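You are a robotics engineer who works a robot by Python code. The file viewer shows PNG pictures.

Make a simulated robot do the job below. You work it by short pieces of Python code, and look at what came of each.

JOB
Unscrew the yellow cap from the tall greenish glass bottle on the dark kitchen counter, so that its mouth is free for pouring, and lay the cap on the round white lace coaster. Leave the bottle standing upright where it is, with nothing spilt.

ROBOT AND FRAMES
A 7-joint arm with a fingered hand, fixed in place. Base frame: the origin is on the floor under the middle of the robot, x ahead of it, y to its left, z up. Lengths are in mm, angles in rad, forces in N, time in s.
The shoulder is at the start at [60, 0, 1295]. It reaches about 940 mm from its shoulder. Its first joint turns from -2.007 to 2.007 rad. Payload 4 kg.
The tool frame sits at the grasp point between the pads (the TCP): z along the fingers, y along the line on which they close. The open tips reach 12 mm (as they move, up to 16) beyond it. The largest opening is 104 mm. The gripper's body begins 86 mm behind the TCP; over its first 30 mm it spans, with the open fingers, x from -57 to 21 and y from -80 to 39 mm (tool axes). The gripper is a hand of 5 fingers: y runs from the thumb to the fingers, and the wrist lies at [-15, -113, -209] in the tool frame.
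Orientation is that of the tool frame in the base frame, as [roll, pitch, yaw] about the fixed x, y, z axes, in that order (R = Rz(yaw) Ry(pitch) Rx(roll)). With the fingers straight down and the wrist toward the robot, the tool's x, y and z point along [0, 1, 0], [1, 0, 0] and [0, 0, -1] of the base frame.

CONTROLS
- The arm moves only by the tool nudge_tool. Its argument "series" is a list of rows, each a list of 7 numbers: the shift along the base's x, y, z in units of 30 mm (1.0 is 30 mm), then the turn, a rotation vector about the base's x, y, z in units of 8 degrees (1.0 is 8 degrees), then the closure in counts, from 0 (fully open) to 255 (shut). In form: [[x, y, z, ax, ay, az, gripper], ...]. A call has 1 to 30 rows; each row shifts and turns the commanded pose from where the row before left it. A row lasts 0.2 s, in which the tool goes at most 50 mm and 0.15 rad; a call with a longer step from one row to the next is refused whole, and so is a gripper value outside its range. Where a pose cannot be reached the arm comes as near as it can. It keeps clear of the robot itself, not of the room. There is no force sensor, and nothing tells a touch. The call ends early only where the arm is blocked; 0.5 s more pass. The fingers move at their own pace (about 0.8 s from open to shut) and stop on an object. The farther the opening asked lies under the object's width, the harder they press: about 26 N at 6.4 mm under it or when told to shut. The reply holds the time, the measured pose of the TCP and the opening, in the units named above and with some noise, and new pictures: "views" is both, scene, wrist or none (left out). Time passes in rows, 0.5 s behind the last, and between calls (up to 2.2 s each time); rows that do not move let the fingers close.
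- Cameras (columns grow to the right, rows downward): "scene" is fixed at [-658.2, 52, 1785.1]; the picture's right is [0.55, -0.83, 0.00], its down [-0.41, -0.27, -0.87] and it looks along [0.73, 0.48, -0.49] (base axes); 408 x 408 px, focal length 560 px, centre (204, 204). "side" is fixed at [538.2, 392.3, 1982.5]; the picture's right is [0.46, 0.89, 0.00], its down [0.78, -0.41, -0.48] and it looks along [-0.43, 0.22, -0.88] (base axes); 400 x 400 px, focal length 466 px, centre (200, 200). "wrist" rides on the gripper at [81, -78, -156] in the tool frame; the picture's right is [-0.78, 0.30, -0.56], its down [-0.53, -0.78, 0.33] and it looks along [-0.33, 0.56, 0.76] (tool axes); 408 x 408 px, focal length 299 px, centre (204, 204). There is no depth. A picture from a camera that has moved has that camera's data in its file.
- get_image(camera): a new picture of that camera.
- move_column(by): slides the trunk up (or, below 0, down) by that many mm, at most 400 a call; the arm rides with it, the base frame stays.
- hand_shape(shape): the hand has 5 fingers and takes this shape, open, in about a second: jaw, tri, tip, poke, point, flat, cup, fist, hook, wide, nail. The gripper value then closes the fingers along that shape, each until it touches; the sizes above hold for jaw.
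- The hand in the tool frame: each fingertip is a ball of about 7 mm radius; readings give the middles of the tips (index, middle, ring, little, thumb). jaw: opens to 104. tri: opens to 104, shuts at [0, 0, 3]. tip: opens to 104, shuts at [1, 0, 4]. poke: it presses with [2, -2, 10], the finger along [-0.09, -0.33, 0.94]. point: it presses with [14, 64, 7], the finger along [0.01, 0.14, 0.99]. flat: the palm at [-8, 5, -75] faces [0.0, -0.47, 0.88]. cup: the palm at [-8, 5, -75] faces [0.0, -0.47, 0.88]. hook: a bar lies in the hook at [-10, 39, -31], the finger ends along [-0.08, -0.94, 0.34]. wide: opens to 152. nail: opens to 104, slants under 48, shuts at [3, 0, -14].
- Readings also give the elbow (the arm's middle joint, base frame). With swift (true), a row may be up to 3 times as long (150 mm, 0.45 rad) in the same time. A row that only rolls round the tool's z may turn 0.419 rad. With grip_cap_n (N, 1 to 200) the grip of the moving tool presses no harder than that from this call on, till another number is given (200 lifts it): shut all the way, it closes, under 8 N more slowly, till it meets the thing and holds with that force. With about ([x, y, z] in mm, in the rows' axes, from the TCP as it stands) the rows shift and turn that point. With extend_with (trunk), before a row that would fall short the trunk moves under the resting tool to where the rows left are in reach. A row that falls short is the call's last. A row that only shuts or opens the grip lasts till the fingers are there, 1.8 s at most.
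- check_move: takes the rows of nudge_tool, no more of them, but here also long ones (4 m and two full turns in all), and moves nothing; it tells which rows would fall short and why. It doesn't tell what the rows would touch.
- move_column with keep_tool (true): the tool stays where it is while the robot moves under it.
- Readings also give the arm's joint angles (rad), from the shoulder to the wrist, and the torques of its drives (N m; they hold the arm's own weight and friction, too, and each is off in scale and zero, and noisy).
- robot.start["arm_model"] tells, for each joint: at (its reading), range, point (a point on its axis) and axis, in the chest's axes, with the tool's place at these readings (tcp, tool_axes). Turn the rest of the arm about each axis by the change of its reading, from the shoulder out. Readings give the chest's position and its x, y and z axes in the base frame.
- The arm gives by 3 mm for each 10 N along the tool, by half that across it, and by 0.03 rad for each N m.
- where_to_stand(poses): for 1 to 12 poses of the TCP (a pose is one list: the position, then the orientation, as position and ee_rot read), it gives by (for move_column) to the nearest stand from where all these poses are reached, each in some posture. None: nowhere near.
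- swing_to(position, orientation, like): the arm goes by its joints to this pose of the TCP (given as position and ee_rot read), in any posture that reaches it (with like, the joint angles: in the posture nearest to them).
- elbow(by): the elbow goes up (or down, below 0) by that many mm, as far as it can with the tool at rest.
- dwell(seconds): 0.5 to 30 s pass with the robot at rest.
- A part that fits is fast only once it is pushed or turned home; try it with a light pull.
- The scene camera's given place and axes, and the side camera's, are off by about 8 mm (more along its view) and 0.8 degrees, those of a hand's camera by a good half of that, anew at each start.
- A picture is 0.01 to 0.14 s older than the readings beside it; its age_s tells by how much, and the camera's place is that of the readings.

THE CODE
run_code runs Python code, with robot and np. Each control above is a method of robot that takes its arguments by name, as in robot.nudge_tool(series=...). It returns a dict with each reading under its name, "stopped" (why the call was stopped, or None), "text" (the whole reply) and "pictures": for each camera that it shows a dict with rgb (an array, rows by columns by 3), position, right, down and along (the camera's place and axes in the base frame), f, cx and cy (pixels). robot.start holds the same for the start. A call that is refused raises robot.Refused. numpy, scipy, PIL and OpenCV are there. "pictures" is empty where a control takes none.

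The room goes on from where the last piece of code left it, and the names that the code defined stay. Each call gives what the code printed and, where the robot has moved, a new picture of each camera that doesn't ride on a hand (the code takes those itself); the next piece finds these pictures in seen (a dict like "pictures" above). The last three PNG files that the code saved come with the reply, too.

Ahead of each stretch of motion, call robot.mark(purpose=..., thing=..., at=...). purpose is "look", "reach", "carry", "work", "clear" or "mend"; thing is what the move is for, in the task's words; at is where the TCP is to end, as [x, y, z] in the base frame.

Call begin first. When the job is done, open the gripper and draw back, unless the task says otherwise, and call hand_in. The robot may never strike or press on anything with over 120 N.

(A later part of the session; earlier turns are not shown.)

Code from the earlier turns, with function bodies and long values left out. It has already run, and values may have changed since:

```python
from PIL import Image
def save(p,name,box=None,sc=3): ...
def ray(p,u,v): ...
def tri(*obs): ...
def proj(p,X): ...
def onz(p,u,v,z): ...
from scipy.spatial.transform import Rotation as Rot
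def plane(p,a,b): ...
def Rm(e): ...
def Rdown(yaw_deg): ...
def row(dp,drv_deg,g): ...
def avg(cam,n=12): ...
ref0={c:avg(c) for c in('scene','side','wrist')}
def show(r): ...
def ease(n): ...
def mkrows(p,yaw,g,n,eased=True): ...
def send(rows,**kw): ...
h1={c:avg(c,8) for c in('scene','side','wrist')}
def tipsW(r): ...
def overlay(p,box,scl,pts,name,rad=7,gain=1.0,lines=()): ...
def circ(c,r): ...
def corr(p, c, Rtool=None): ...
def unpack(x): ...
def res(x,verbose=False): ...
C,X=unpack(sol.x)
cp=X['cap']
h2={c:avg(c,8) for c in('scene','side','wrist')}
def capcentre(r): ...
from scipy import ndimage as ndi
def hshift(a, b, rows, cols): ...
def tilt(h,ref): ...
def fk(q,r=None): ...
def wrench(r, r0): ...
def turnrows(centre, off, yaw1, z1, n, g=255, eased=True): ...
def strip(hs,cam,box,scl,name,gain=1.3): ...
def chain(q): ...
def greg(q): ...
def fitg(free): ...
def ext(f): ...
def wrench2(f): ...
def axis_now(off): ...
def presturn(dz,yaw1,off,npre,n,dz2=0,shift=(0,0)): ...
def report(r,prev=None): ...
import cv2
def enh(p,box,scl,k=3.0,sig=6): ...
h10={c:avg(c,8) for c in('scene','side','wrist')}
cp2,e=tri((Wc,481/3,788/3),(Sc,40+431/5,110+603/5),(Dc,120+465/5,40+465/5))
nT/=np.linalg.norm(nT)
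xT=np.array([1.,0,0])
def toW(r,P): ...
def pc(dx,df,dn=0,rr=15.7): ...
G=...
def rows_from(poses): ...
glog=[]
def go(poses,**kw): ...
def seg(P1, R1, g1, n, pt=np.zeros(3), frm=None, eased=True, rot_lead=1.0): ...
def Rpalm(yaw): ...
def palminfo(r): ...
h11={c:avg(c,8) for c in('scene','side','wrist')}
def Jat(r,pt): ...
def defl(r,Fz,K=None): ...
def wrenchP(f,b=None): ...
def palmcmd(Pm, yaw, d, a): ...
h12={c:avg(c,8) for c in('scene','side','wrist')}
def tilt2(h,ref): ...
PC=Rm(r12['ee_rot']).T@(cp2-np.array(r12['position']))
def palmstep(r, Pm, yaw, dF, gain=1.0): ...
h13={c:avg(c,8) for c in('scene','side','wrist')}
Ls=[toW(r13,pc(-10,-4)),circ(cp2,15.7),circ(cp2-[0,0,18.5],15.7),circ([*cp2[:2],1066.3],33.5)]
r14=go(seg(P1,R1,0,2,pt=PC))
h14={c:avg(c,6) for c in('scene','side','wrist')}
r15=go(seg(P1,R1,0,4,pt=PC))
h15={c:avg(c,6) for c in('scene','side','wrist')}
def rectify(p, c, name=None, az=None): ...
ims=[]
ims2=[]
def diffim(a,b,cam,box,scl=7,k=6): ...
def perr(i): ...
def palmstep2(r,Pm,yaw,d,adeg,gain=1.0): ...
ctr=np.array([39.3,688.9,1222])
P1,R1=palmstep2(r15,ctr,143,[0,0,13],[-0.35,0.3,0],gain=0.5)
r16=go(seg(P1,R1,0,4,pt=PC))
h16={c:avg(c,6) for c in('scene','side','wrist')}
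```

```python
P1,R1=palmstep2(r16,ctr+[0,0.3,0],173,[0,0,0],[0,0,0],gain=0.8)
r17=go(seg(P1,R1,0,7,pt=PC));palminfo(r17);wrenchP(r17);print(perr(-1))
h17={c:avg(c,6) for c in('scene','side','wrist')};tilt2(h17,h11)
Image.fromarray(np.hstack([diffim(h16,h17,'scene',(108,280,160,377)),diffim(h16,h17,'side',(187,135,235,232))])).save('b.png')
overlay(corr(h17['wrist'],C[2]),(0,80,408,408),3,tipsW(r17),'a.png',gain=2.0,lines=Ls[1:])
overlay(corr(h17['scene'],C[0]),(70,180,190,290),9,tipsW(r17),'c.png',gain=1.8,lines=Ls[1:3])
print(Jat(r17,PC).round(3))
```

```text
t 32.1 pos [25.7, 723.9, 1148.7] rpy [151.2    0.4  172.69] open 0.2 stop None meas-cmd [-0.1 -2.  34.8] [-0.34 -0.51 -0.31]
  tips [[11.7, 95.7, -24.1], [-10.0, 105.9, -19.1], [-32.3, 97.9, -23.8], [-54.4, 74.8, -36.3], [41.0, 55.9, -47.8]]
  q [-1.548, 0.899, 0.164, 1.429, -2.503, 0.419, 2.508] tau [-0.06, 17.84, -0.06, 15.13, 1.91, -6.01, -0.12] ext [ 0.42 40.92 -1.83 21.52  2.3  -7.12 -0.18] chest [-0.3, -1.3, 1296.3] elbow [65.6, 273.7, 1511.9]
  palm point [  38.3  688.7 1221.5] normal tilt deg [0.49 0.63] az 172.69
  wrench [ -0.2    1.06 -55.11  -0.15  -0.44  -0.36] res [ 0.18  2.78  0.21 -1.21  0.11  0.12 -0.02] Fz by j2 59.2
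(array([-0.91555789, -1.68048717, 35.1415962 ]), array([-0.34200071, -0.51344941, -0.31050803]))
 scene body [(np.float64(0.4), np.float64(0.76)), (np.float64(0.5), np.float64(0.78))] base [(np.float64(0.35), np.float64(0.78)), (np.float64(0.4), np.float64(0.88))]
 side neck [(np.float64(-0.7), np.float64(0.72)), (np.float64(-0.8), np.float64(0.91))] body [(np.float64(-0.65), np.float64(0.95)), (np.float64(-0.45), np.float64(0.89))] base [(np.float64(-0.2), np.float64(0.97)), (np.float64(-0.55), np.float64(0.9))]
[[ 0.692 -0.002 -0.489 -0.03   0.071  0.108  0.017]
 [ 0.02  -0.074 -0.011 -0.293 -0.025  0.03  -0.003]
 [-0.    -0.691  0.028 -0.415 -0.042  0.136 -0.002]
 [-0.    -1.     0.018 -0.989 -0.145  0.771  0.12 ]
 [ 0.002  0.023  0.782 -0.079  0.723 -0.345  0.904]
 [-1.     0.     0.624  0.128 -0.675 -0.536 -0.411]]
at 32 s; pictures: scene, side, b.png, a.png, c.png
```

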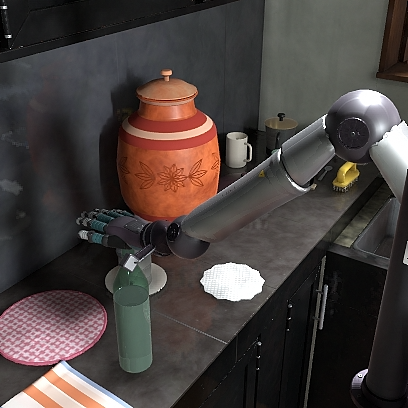

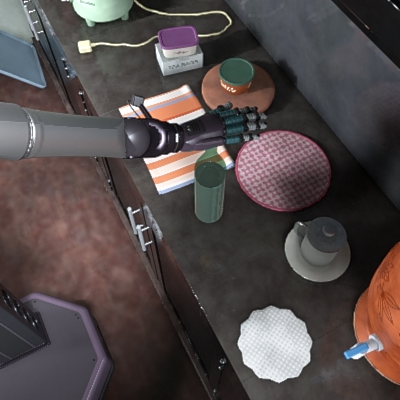

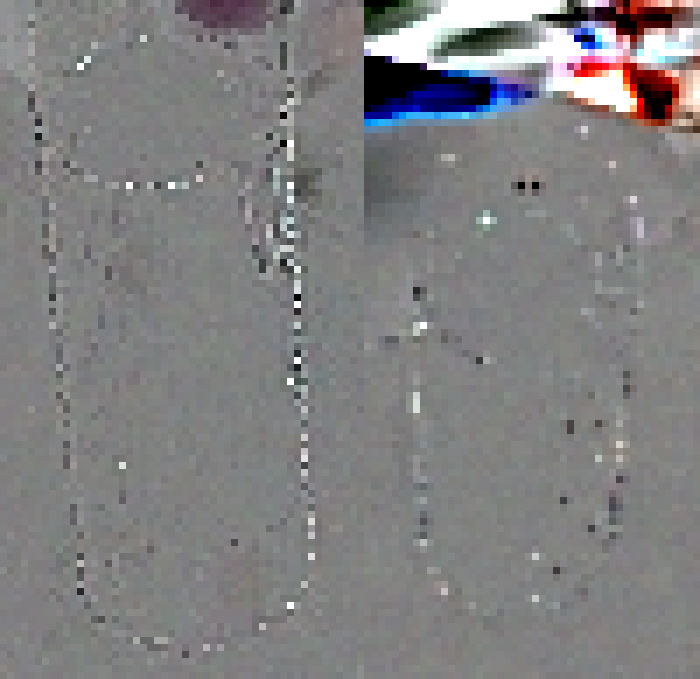

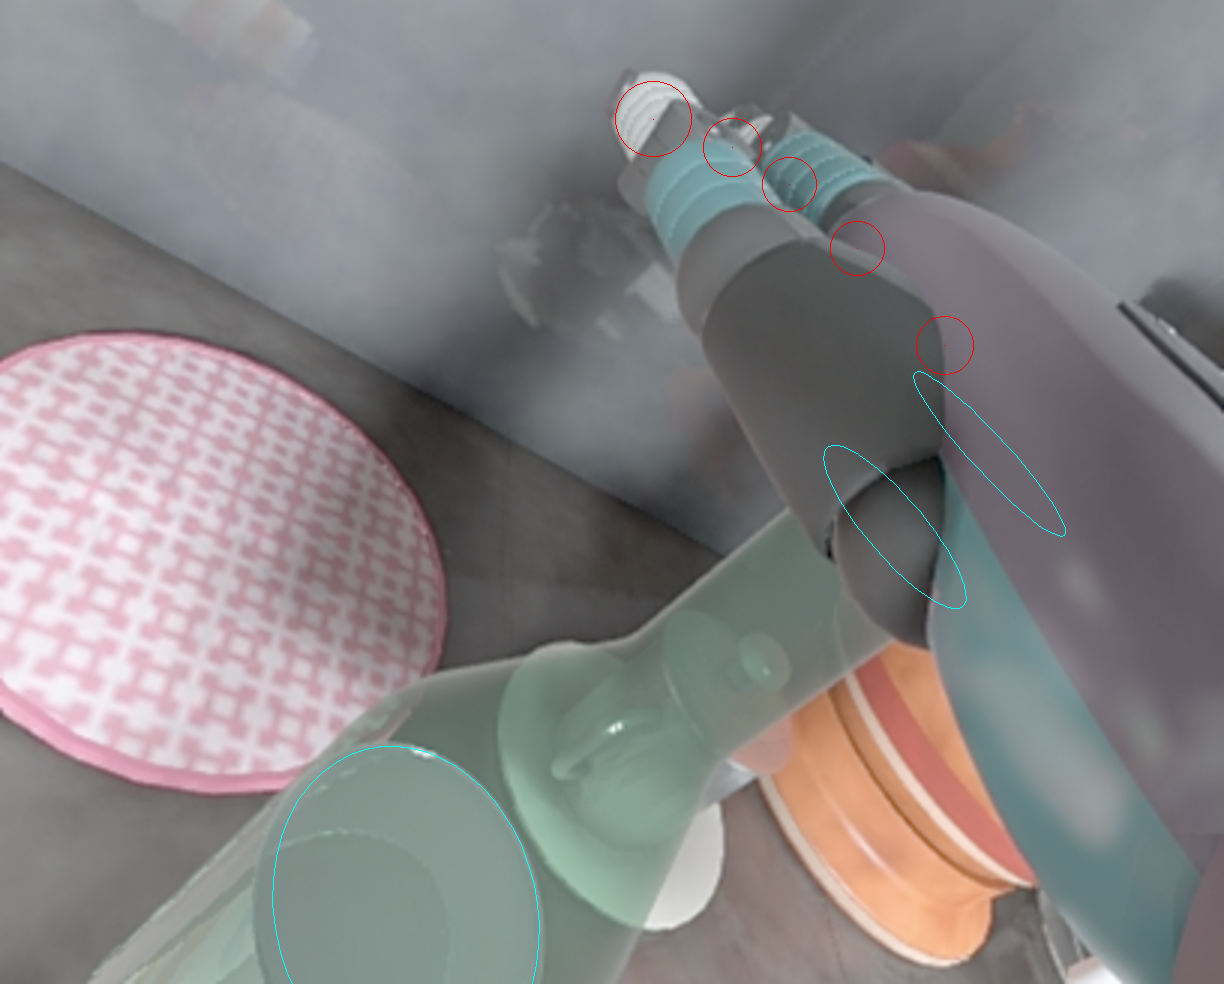

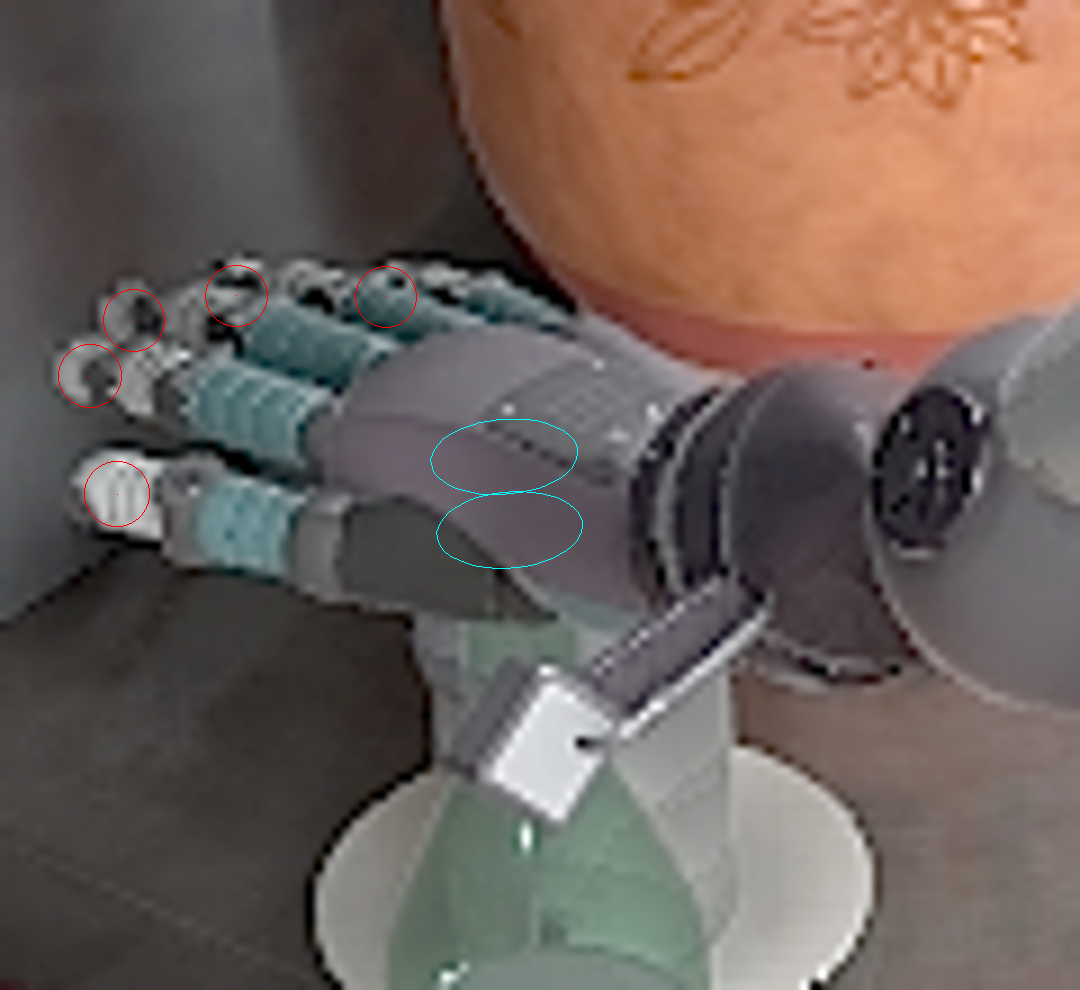

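```python
robot.mark(purpose='reach',thing='yellow cap',at=[39.3,689,1218.5])
Pc=G['p']+G['R']@PC
poses=seg([39.3-0.3,689+2.2,1222.5],Rpalm(173),0,4,pt=PC,eased=False)
poses+=seg([39.0,691.2,1250],Rpalm(173),0,2,pt=PC,frm=poses[-1],eased=False)
Ph=np.array([39.2,691.2,1266.])+Rdown(107)@PC
poses+=seg(Ph,Rdown(107),0,12,pt=PC,frm=poses[-1])
chk=poses+seg([39.2,691,1215],Rdown(107),0,1,frm=poses[-1])
for yy in np.linspace(107,250,8)[1:]: chk.append((np.array([39.2,691,1215]),Rdown(yy),0))
print(robot.check_move(series=rows_from(chk))['text'])
print(np.abs(np.array(rows_from(poses))).max(0), max(np.linalg.norm(x[3:6]) for x in rows_from(poses))*8)
r18=go(poses)
r19=robot.hand_shape(shape='tri');show(r19)
h19={c:avg(c,8) for c in('scene','side','wrist')};tilt2(h19,h11)
L=[circ([39.3,689,1222.3],15.7)]
overlay(corr(h19['wrist'],C[2]),(100,190,250,350),7,tipsW(r19)[[0,1,4]],'a.png',gain=1.3,lines=L)
strip([ref0,h10,h19],'scene',(112,218,147,262),12,'b.png');strip([ref0,h10,h19],'side',(197,122,227,160),14,'c.png')
```

```text
every row is in reach
fingertips at the last pose, as now bent (base frame): [[-55.0, 711.0, 1240.0], [-57.0, 735.0, 1235.0], [-42.0, 753.0, 1240.0], [-13.0, 766.0, 1252.0], [-28.0, 670.0, 1263.0]]
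[0.06460114 0.13297443 0.45833333 0.31556088 0.26478702 0.89630145
 0.        ] 7.891452087687536
t 36.3 pos [38.1, 689.6, 1267.8] rpy [ 1.7997e+02 -1.7000e-01  1.0680e+02] open 0.2 stop None meas-cmd [-1.1 -1.6  1.8] [ 0.17  0.02 -0.2 ]
  tips [[11.7, 95.7, -24.1], [-10.0, 105.9, -19.1], [-32.3, 97.9, -23.8], [-54.4, 74.8, -36.3], [41.0, 55.9, -47.8]]
  q [-1.703, 1.037, 0.225, 0.527, -0.84, 1.553, 1.525] tau [-0.63, -24.69, 1.17, -7.25, -0.92, 0.09, -0.03] ext [-0.15  0.85  0.24 -0.27  0.01  0.14 -0.09] chest [-1.2, 4.2, 1294.6] elbow [17.7, 296.8, 1473.6]
t 37.2 pos [38.1, 689.7, 1267.8] rpy [ 1.7997e+02 -1.7000e-01  1.0680e+02] open 99.9 stop None
  cmd [  41.  686. 1268.] 130.0 tips [[9.3, 62.8, 1.9], [-7.7, 60.2, 3.9], [-24.9, -6.7, -49.1], [-36.3, -7.9, -55.4], [10.4, -53.5, 4.1]]
  q [-1.703, 1.038, 0.225, 0.527, -0.84, 1.553, 1.525] tau [-0.42, -25.74, 1.16, -7.25, -0.84, 0.14, -0.07] chest [-1.3, 4.2, 1294.6]
 scene body [(np.float64(0.35), np.float64(0.76)), (np.float64(0.5), np.float64(0.78))] base [(np.float64(0.35), np.float64(0.77)), (np.float64(0.4), np.float64(0.88))]
 side neck [(np.float64(-0.75), np.float64(0.94)), (np.float64(-0.75), np.float64(0.91))] body [(np.float64(-0.6), np.float64(0.96)), (np.float64(-0.45), np.float64(0.91))] base [(np.float64(-0.2), np.float64(0.97)), (np.float64(-0.55), np.float64(0.9))]
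at 37 s; pictures: scene, side, a.png, b.png, c.png
```

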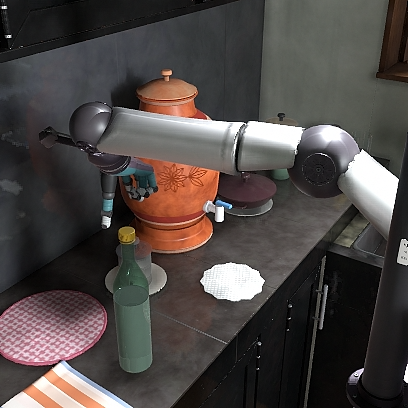

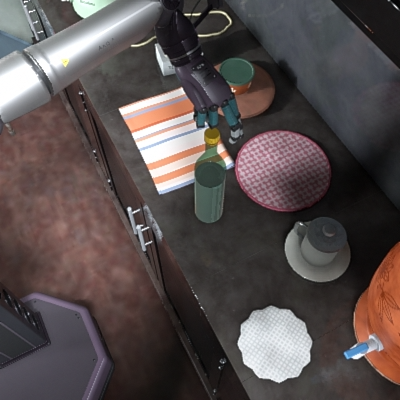

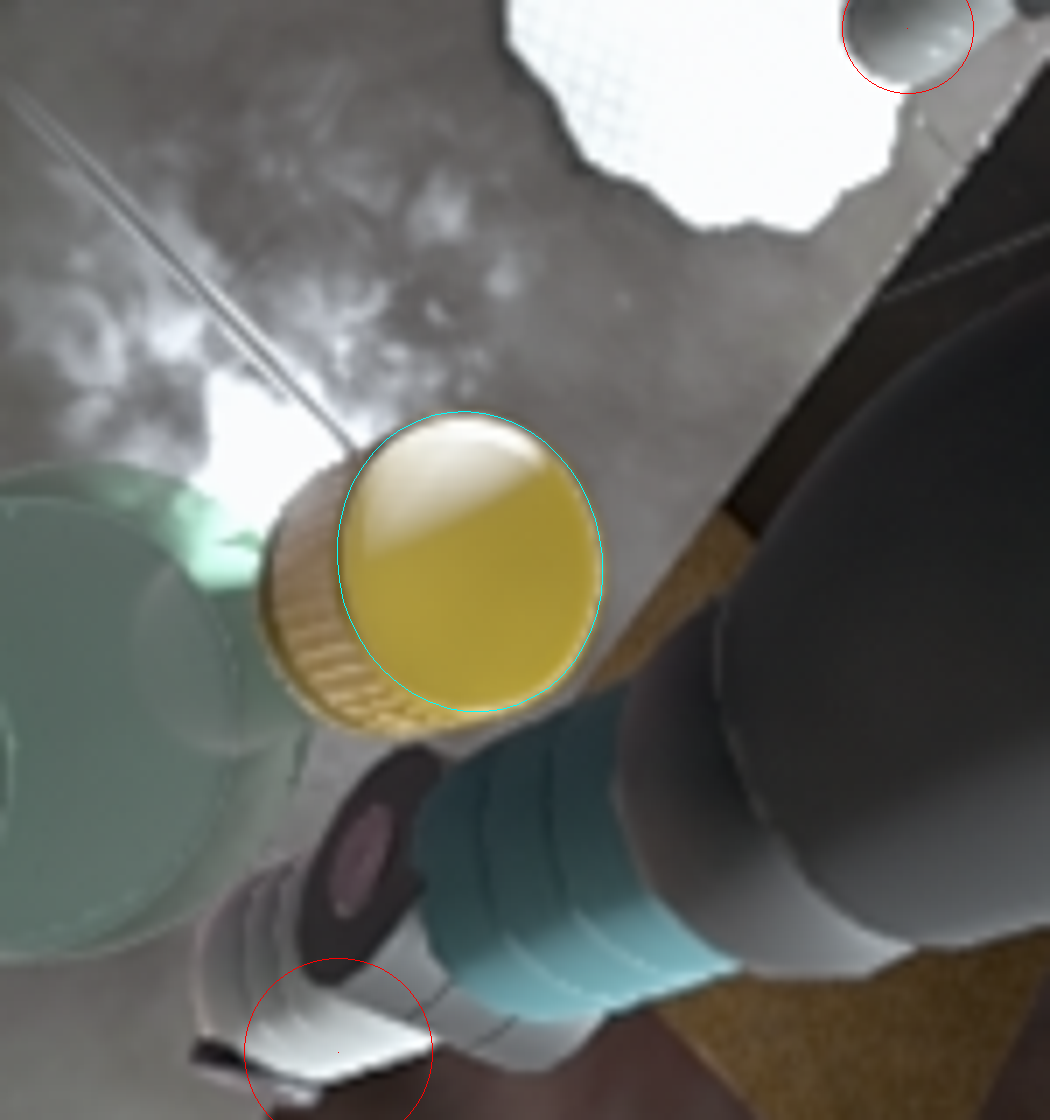

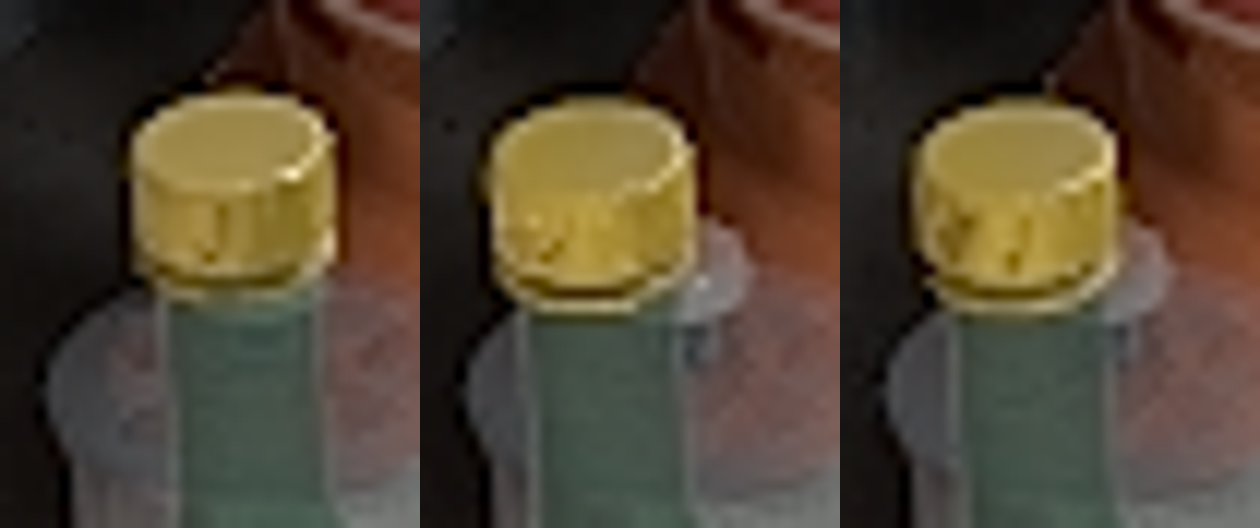

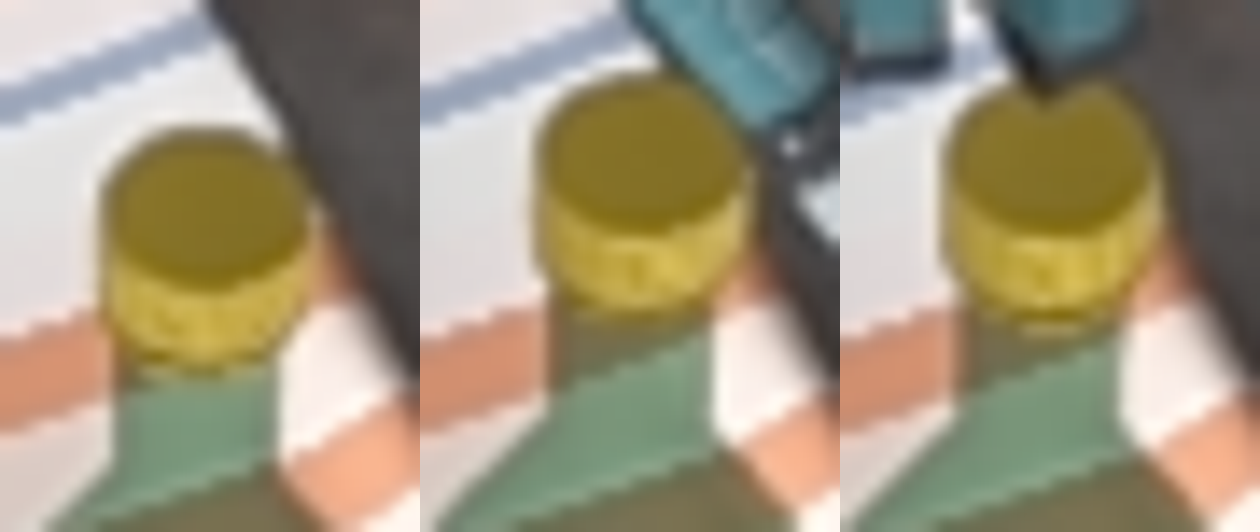

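```python
poses=seg([39.9,690.4,1217.0],Rdown(107),150,6)
poses+=[(poses[-1][0],poses[-1][1],255)]
r20=go(poses);print(capcentre(r20),wrench2(r20))
h20={c:avg(c,6) for c in('scene','side','wrist')}
def tilt3(h,ref):
    print(' scene neck',hshift(ref['scene'],h['scene'],(249,259),[(119,126),(132,139)]),'base',hshift(ref['scene'],h['scene'],(345,362),[(115,122),(148,155)]))
    print(' side neck',hshift(ref['side'],h['side'],(147,153),[(203,210),(214,221)]),'base',hshift(ref['side'],h['side'],(201,213),[(192,199),(220,227)]))
tilt3(h20,h19)
overlay(corr(h20['wrist'],C[2]),(100,190,250,350),6,tipsW(r20)[[0,1,4]],'a.png',gain=1.3,lines=L)
```

```text
t 40.7 pos [40.1, 686.8, 1217.9] rpy [ 1.7997e+02 -1.7000e-01  1.0680e+02] open 20.2 stop None meas-cmd [ 0.2 -3.6  0.9] [ 0.17  0.02 -0.2 ]
  tips [[10.0, 16.3, 3.9], [-8.9, 15.8, 3.7], [-24.3, -7.1, -62.9], [-37.1, -7.6, -68.2], [-0.5, -21.9, 1.9]]
  q [-1.693, 1.04, 0.213, 0.665, -0.838, 1.447, 1.614] tau [-0.77, -25.83, 1.36, -7.3, -0.76, 0.02, -0.01] ext [-0.29 -0.32  0.32 -0.34  0.17 -0.01 -0.07] chest [-1.1, 4.2, 1294.6] elbow [23.3, 299.9, 1471.8]
(array([ 1. , -1.8]), np.float64(20.2)) (array([-0.56, -0.32,  0.77, -0.04,  0.09,  0.06]), array([ 0.15,  0.17,  0.02, -0.17,  0.04,  0.01, -0.01]))
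 scene neck [(np.float64(-0.2), np.float64(0.86)), (np.float64(-0.1), np.float64(0.89))] base [(np.float64(-0.0), np.float64(0.98)), (np.float64(-0.0), np.float64(0.99))]
 side neck [(np.float64(-0.15), np.float64(0.98)), (np.float64(-0.15), np.float64(0.61))] base [(np.float64(-0.0), np.float64(1.0)), (np.float64(-0.0), np.float64(1.0))]
at 41 s; pictures: scene, side, a.png
```

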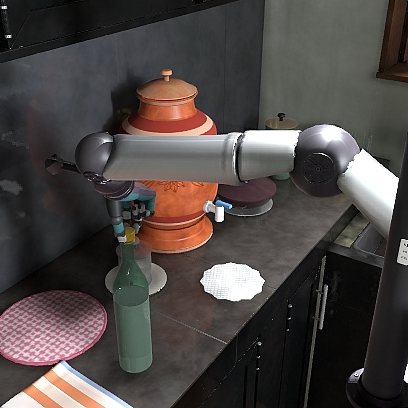

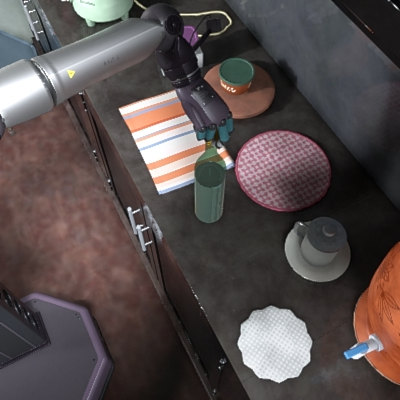

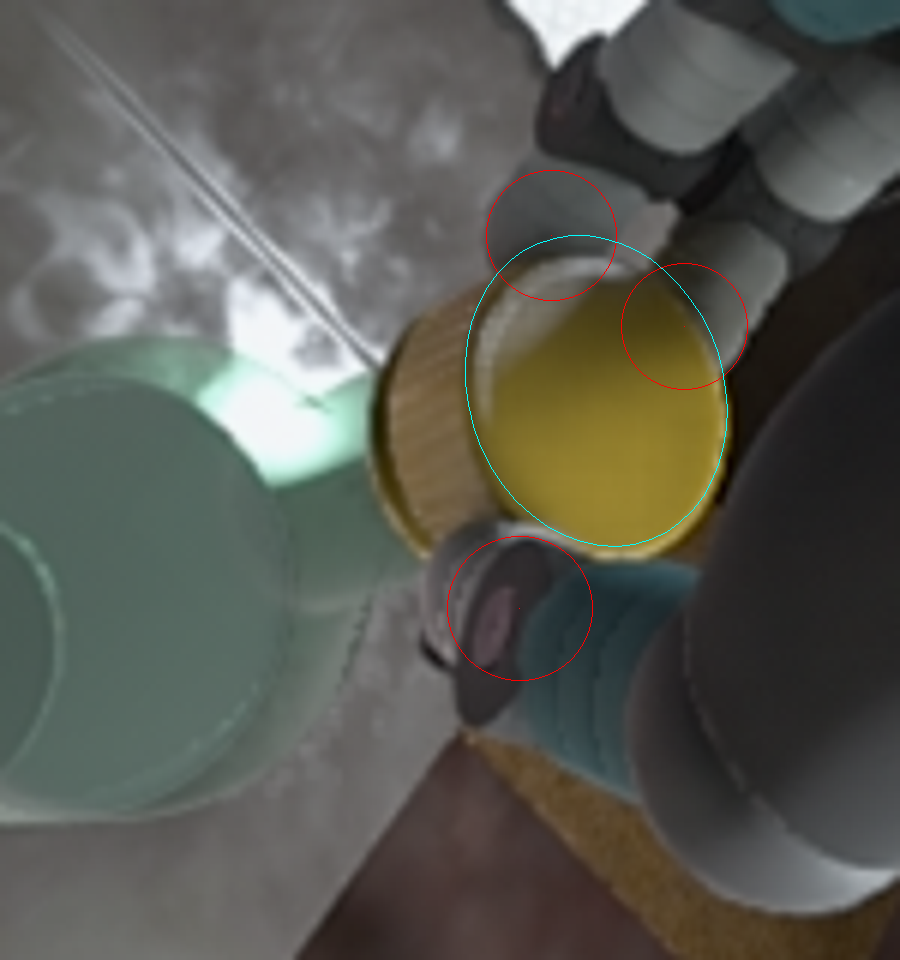

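```python
robot.mark(purpose='work',thing='yellow cap (unscrew)',at=[39,688,1217])
def yawG(): return np.degrees(np.arctan2(G['R'][1,0],G['R'][0,0]))%360
def twist(off,centre,z,yaw1,n,g=255,frm=None,pre=0.35,prof=None):
    # turn about the cap's axis; the shift to centre/z is done in the first part
    p0,R0,g0=frm if frm is not None else (G['p'],G['R'],G['g']);o=np.r_[off,0]
    y0=np.degrees(np.arctan2(R0[1,0],R0[0,0]))%360;c0=p0+R0@o;c1=np.r_[centre,z];out=[]
    for i,t in enumerate((ease(n) if prof is None else prof)[1:]):
        k=min(1,(i+1)/n/pre);R=Rdown(y0+(yaw1-y0)*t);out.append((c0+(c1-c0)*k-R@o,R,g))
    return out
off=np.array([0.7,-1.5]);c=(G['p']+G['R']@np.r_[off,0])[:2]+[0.3,-1.0];print(c)
r21=go(twist(off,c,1212.5,152,7));print(capcentre(r21),wrench2(r21))
h21={c_:avg(c_,6) for c_ in('scene','side','wrist')};tilt3(h21,h19)
Image.fromarray(np.hstack([diffim(h20,h21,'scene',(108,280,160,377)),diffim(h20,h21,'side',(187,135,235,232))])).save('b.png')
strip([h20,h21],'wrist',(140,215,235,300),7,'a.png',gain=1.2)
```

```text
[ 38.56088267 689.63085577]
t 42.8 pos [40.6, 687.8, 1218.1] rpy [-1.7991e+02 -6.0000e-02  1.5178e+02] open 20.2 stop None meas-cmd [ 0.7 -2.8  5.6] [-0.05  0.09 -0.22]
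  tips [[10.7, 16.1, 2.9], [-10.2, 14.7, 2.9], [-25.1, -3.6, -65.5], [-36.8, -6.4, -69.9], [0.7, -21.5, 2.0]]
  q [-1.457, 0.829, 0.414, 1.1, -0.897, 0.859, 1.058] tau [-0.98, -18.64, 3.23, -4.14, 0.13, -0.28, -0.11] ext [-0.5   4.14  0.57  2.91  0.76  0.15 -0.17] chest [1.2, 3.1, 1294.2] elbow [85.5, 256.4, 1531.1]
(array([ 1.4, -1.6]), np.float64(20.0)) (array([-1.1 , -0.4 , -6.37, -0.01,  0.16,  0.24]), array([ 0.51, -0.25,  0.18,  0.02,  0.07, -0.02, -0.01]))
 scene neck [(np.float64(-0.05), np.float64(0.95)), (np.float64(-0.05), np.float64(0.97))] base [(np.float64(-0.0), np.float64(0.97)), (np.float64(-0.05), np.float64(0.99))]
 side neck [(np.float64(-0.0), np.float64(1.0)), (np.float64(-0.0), np.float64(1.0))] base [(np.float64(-0.0), np.float64(1.0)), (np.float64(-0.0), np.float64(1.0))]
at 43 s; pictures: scene, side, b.png, a.png
```

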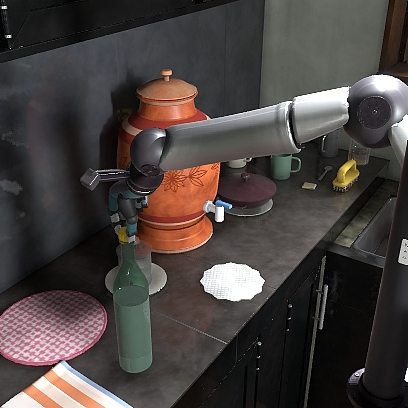

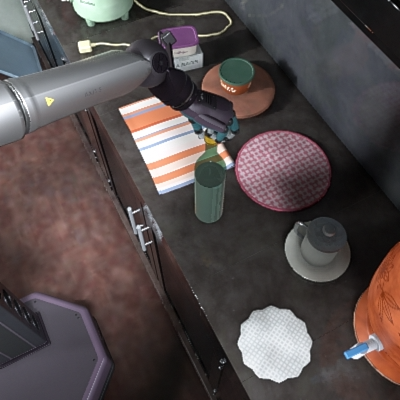

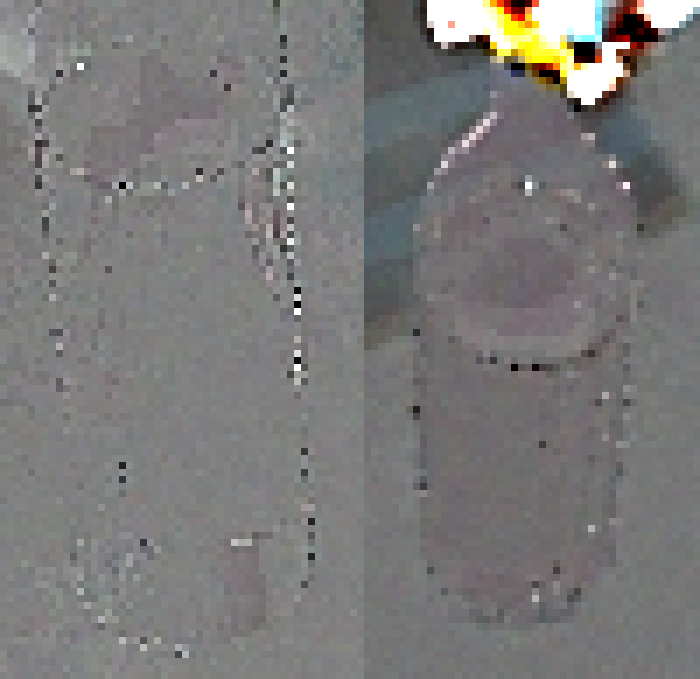

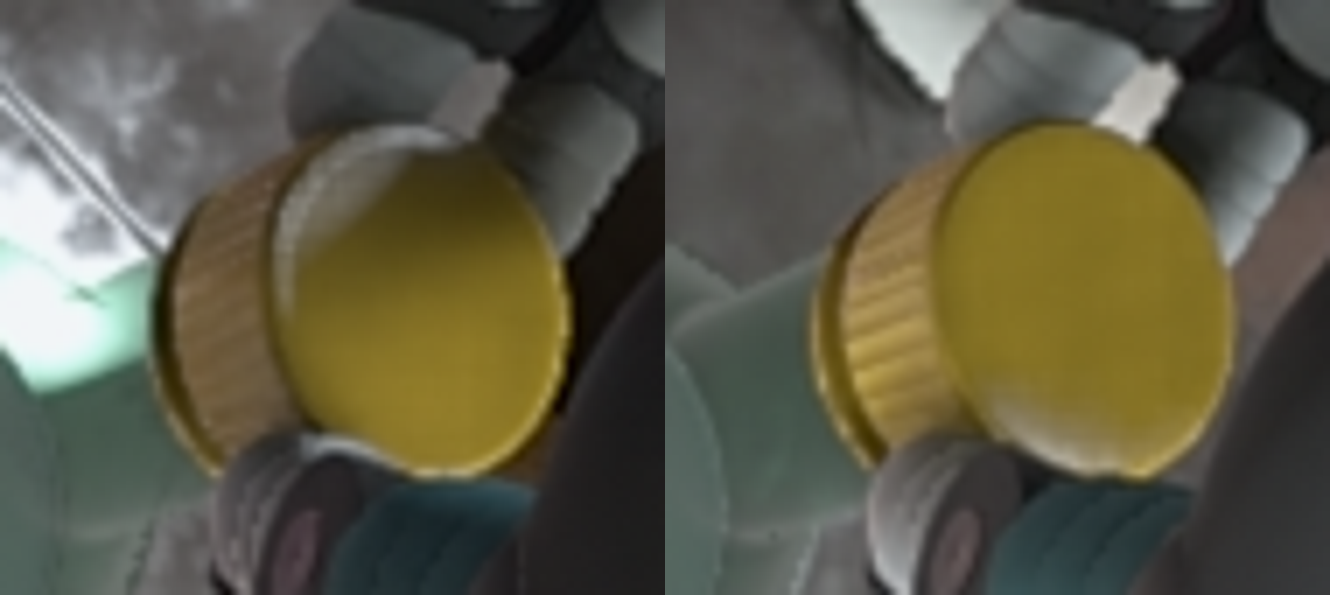

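```python
r22=go(twist(off,c+[0,-0.3],1215.0,246,14,pre=1.0));print(capcentre(r22),wrench2(r22))
h22={c_:avg(c_,8) for c_ in('scene','side','wrist')};tilt3(h22,h19)
Image.fromarray(np.hstack([diffim(h21,h22,'scene',(108,280,160,377)),diffim(h21,h22,'side',(187,135,235,232))])).save('b.png')
strip([h20,h21,h22],'wrist',(140,215,235,300),5,'a.png',gain=1.2)
strip([h10,h19,h22],'scene',(112,218,147,262),12,'c.png')
```

```text
t 46.1 pos [37.1, 687.5, 1217.9] rpy [ 179.85    0.   -114.36] open 19.2 stop None meas-cmd [-0.4 -3.1  2.9] [ 0.06  0.14 -0.36]
  tips [[9.1, 15.5, 4.2], [-8.4, 14.9, 4.0], [-25.1, -3.6, -65.5], [-36.8, -6.4, -69.9], [0.0, -22.3, 3.2]]
  q [-1.154, 1.267, 1.253, 0.586, -0.588, 1.311, -1.058] tau [-1.09, -23.24, 4.65, -1.91, 0.47, 0.17, -0.05] ext [-0.6   3.05 -0.78  1.12 -0.18  0.58 -0.1 ] chest [0.0, 3.8, 1294.3] elbow [195.0, 305.3, 1399.6]
(array([ 1. , -2.5]), np.float64(19.8)) (array([-0.51, -1.12, -3.8 , -0.04,  0.04,  0.19]), array([-0.04,  0.56,  0.12, -0.12,  0.  ,  0.02,  0.  ]))
 scene neck [(np.float64(0.05), np.float64(0.97)), (np.float64(0.1), np.float64(0.95))] base [(np.float64(-0.05), np.float64(0.97)), (np.float64(-0.05), np.float64(0.98))]
 side neck [(np.float64(-1.2), np.float64(0.07)), (np.float64(-0.25), np.float64(0.99))] base [(np.float64(-0.0), np.float64(1.0)), (np.float64(-0.0), np.float64(0.99))]
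at 46 s; pictures: scene, side, b.png, a.png, c.png
```

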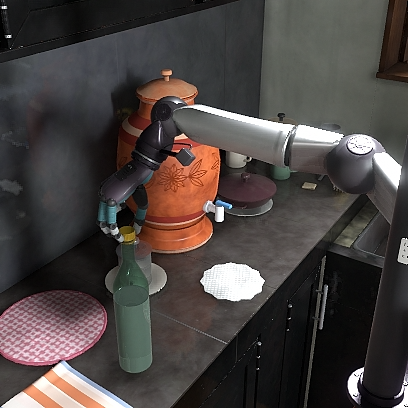

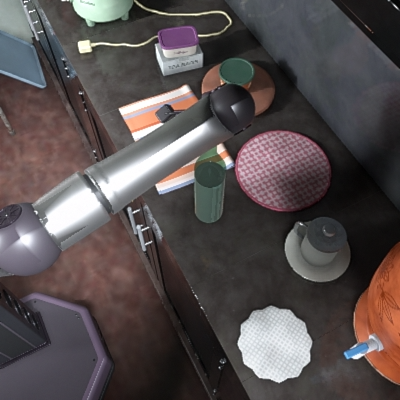

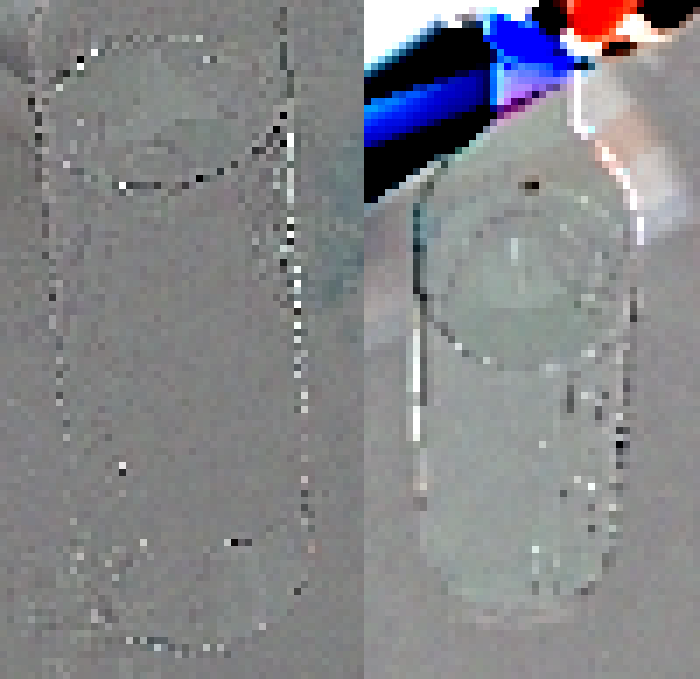

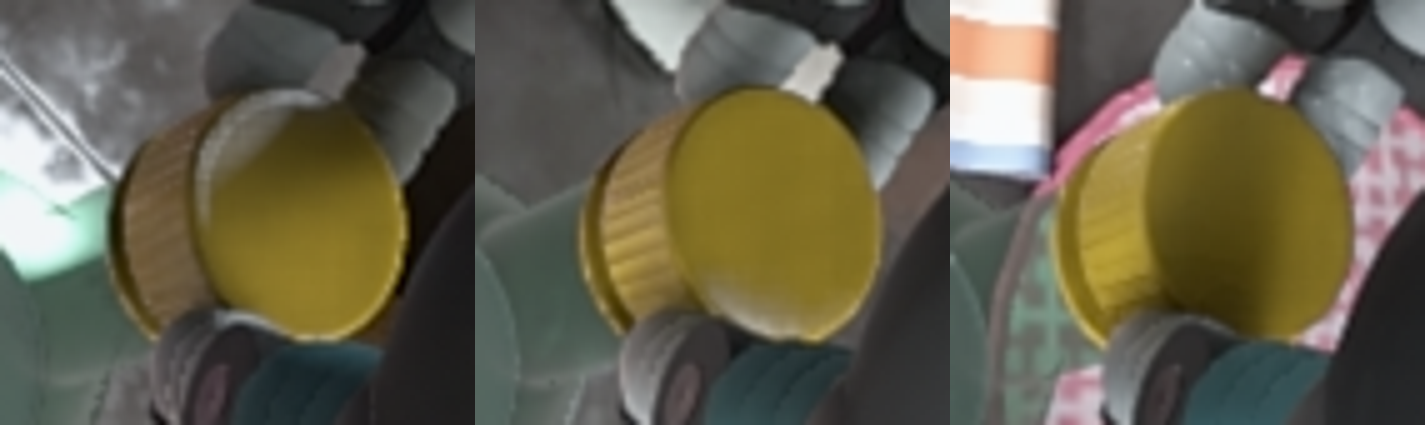

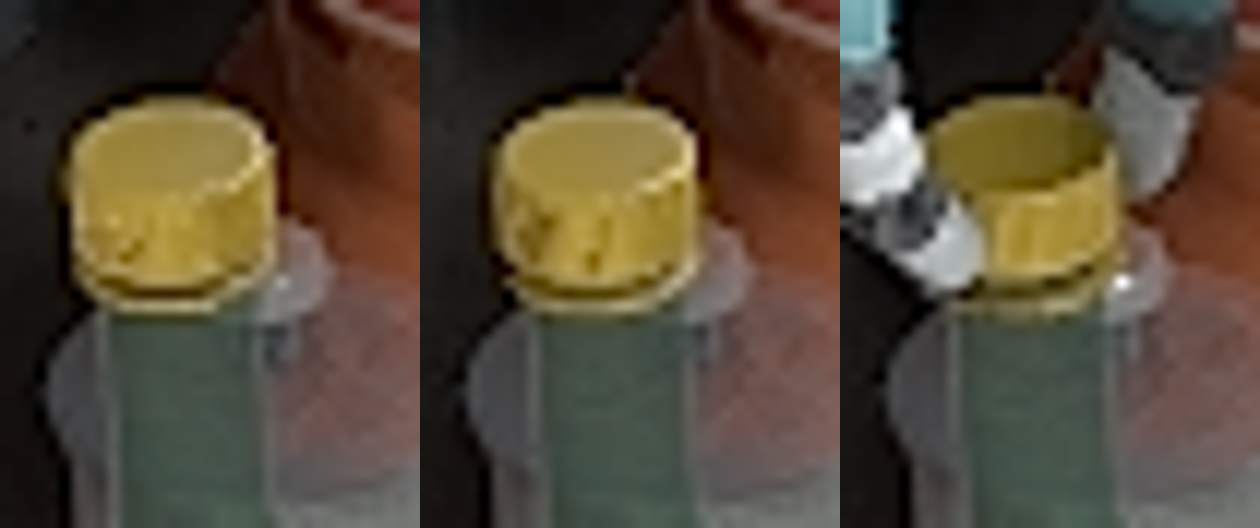

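```python
def regrip(pgrip,yaw1=107,n=14,gopen=118):
    p0,R0=G['p'],G['R'];y0=yawG();pg=np.array(pgrip,float)
    poses=[(p0+(pg-p0)*[0,0,0.5],R0,165),(p0+(pg-p0)*[0,0,1],Rdown(y0-1),gopen),(pg,Rdown(y0-5),gopen)]
    for i,t in enumerate(ease(n)[1:]):
        poses.append((pg,Rdown(y0-5+(yaw1-y0+5)*t),gopen if i<n-2 else 135 if i==n-2 else 150))
    poses.append((pg,Rdown(yaw1),255));return poses
robot.mark(purpose='reach',thing='yellow cap (new grip)',at=[39,688,1219])
poses=regrip([38.9,690.9,1218.0])
print(robot.check_move(series=rows_from(poses))['text'])
r23=go(poses);print(capcentre(r23),wrench2(r23))
h23={c_:avg(c_,6) for c_ in('scene','side','wrist')};tilt3(h23,h19)
strip([h20,h22,h23],'wrist',(140,215,235,300),5,'a.png',gain=1.2)
```

```text
every row is in reach
fingertips at the last pose, as now bent (base frame): [[51.0, 702.0, 1215.0], [56.0, 685.0, 1215.0], [42.0, 664.0, 1284.0], [43.0, 652.0, 1289.0], [17.0, 682.0, 1216.0]]
t 51.7 pos [38.0, 688.2, 1220.8] rpy [180.02   0.23 106.97] open 23.4 stop None meas-cmd [-0.9 -2.7  2.8] [-0.23 -0.04 -0.03]
  tips [[8.4, 16.3, 2.4], [-8.2, 17.9, 3.7], [-25.0, -7.1, -62.6], [-35.8, -6.8, -67.6], [-0.1, -21.1, 2.8]]
  q [-1.696, 1.051, 0.216, 0.641, -0.84, 1.459, 1.604] tau [-1.12, -24.64, 1.17, -7.0, -0.65, 0.24, -0.02] ext [-0.64  1.    0.14 -0.04  0.28  0.22 -0.07] chest [-0.4, 3.2, 1295.5] elbow [22.3, 301.5, 1470.6]
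(array([-1.7, -1.1]), np.float64(20.1)) (array([-0.72, -0.92, -0.01, -0.06,  0.02, -0.01]), array([-0.14,  0.87, -0.19, -0.32,  0.04,  0.03, -0.01]))
 scene neck [(np.float64(-0.1), np.float64(0.91)), (np.float64(-0.0), np.float64(0.96))] base [(np.float64(-0.05), np.float64(0.97)), (np.float64(-0.05), np.float64(0.98))]
 side neck [(np.float64(-0.45), np.float64(0.95)), (np.float64(-0.4), np.float64(0.89))] base [(np.float64(-0.05), np.float64(0.99)), (np.float64(-0.05), np.float64(0.98))]
at 52 s; pictures: scene, side, a.png
```

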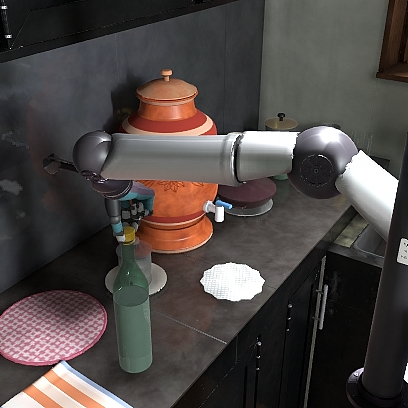

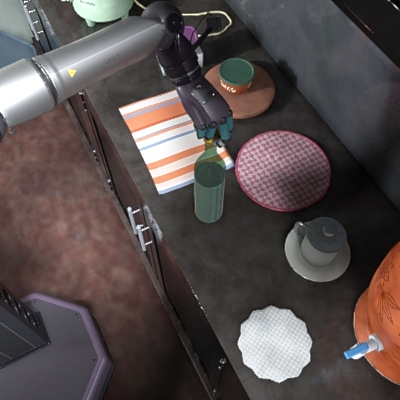

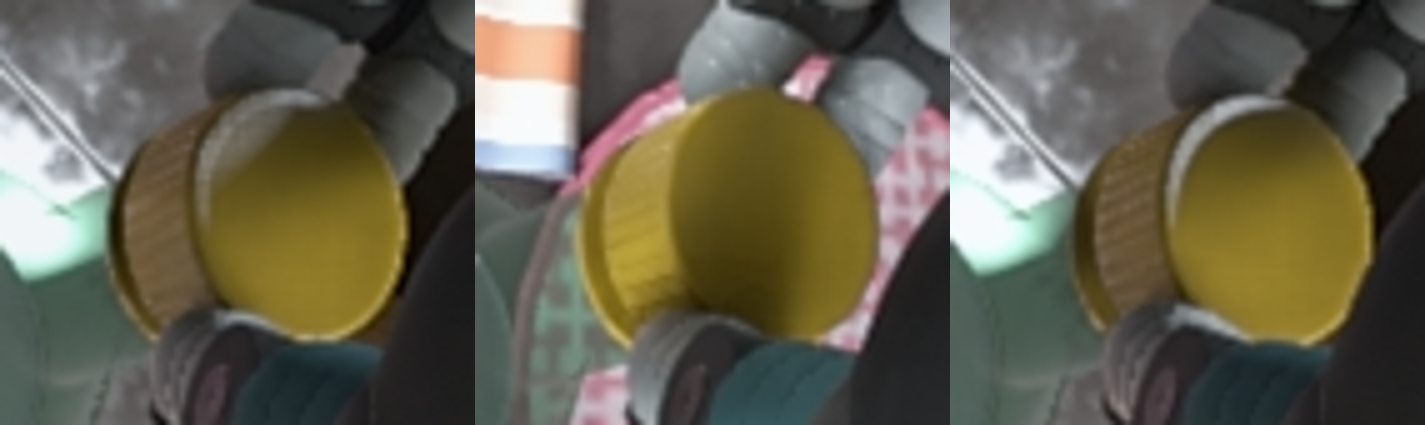

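```python
robot.mark(purpose='work',thing='yellow cap (unscrew)',at=[38,688,1224])
off=np.array([-0.3,-1.3]);c=np.array([38.7,690.1])
poses=twist(off,c,1216.5,246,20,pre=0.2)
p,R,g=poses[-1];poses+=[(p+[0,0,4],R,255),(p+[0,0,8.5],R,255)]
r24=go(poses);print(capcentre(r24),wrench2(r24))
h24={c_:avg(c_,8) for c_ in('scene','side','wrist')};tilt3(h24,h19)
Image.fromarray(np.hstack([diffim(h22,h24,'scene',(108,280,160,377)),diffim(h22,h24,'side',(187,135,235,232))])).save('b.png')
strip([h22,h23,h24],'wrist',(140,215,235,300),5,'a.png',gain=1.2)
strip([h19,h22,h24],'scene',(112,218,147,262),12,'c.png')
```

```text
t 56.6 pos [38.7, 688.4, 1226.0] rpy [-1.7979e+02 -1.1000e-01 -1.1408e+02] open 21.1 stop None meas-cmd [ 1.3 -2.   1. ] [-0.19 -0.14 -0.08]
  tips [[9.3, 14.9, 3.1], [-8.7, 17.8, 2.8], [-24.8, -4.1, -66.2], [-37.0, -4.9, -71.0], [-0.4, -22.0, 2.4]]
  q [-1.164, 1.257, 1.241, 0.565, -0.576, 1.333, -1.063] tau [-1.04, -26.65, 5.58, -3.84, 0.74, -0.42, -0.01] ext [-0.55 -0.34  0.3  -0.72  0.08 -0.02 -0.06] chest [0.2, 4.2, 1295.0] elbow [192.6, 306.5, 1405.6]
(array([-2.6, -1.7]), np.float64(20.4)) (array([ 0.07,  0.41,  1.36, -0.05, -0.03,  0.1 ]), array([-0.5 ,  0.5 , -0.05, -0.48, -0.01,  0.04,  0.  ]))
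 scene neck [(np.float64(-0.25), np.float64(0.83)), (np.float64(-0.15), np.float64(0.9))] base [(np.float64(-0.1), np.float64(0.96)), (np.float64(-0.1), np.float64(0.97))]
 side neck [(np.float64(0.6), np.float64(0.77)), (np.float64(0.65), np.float64(0.98))] base [(np.float64(-0.0), np.float64(1.0)), (np.float64(0.05), np.float64(0.98))]
at 57 s; pictures: scene, side, b.png, a.png, c.png
```

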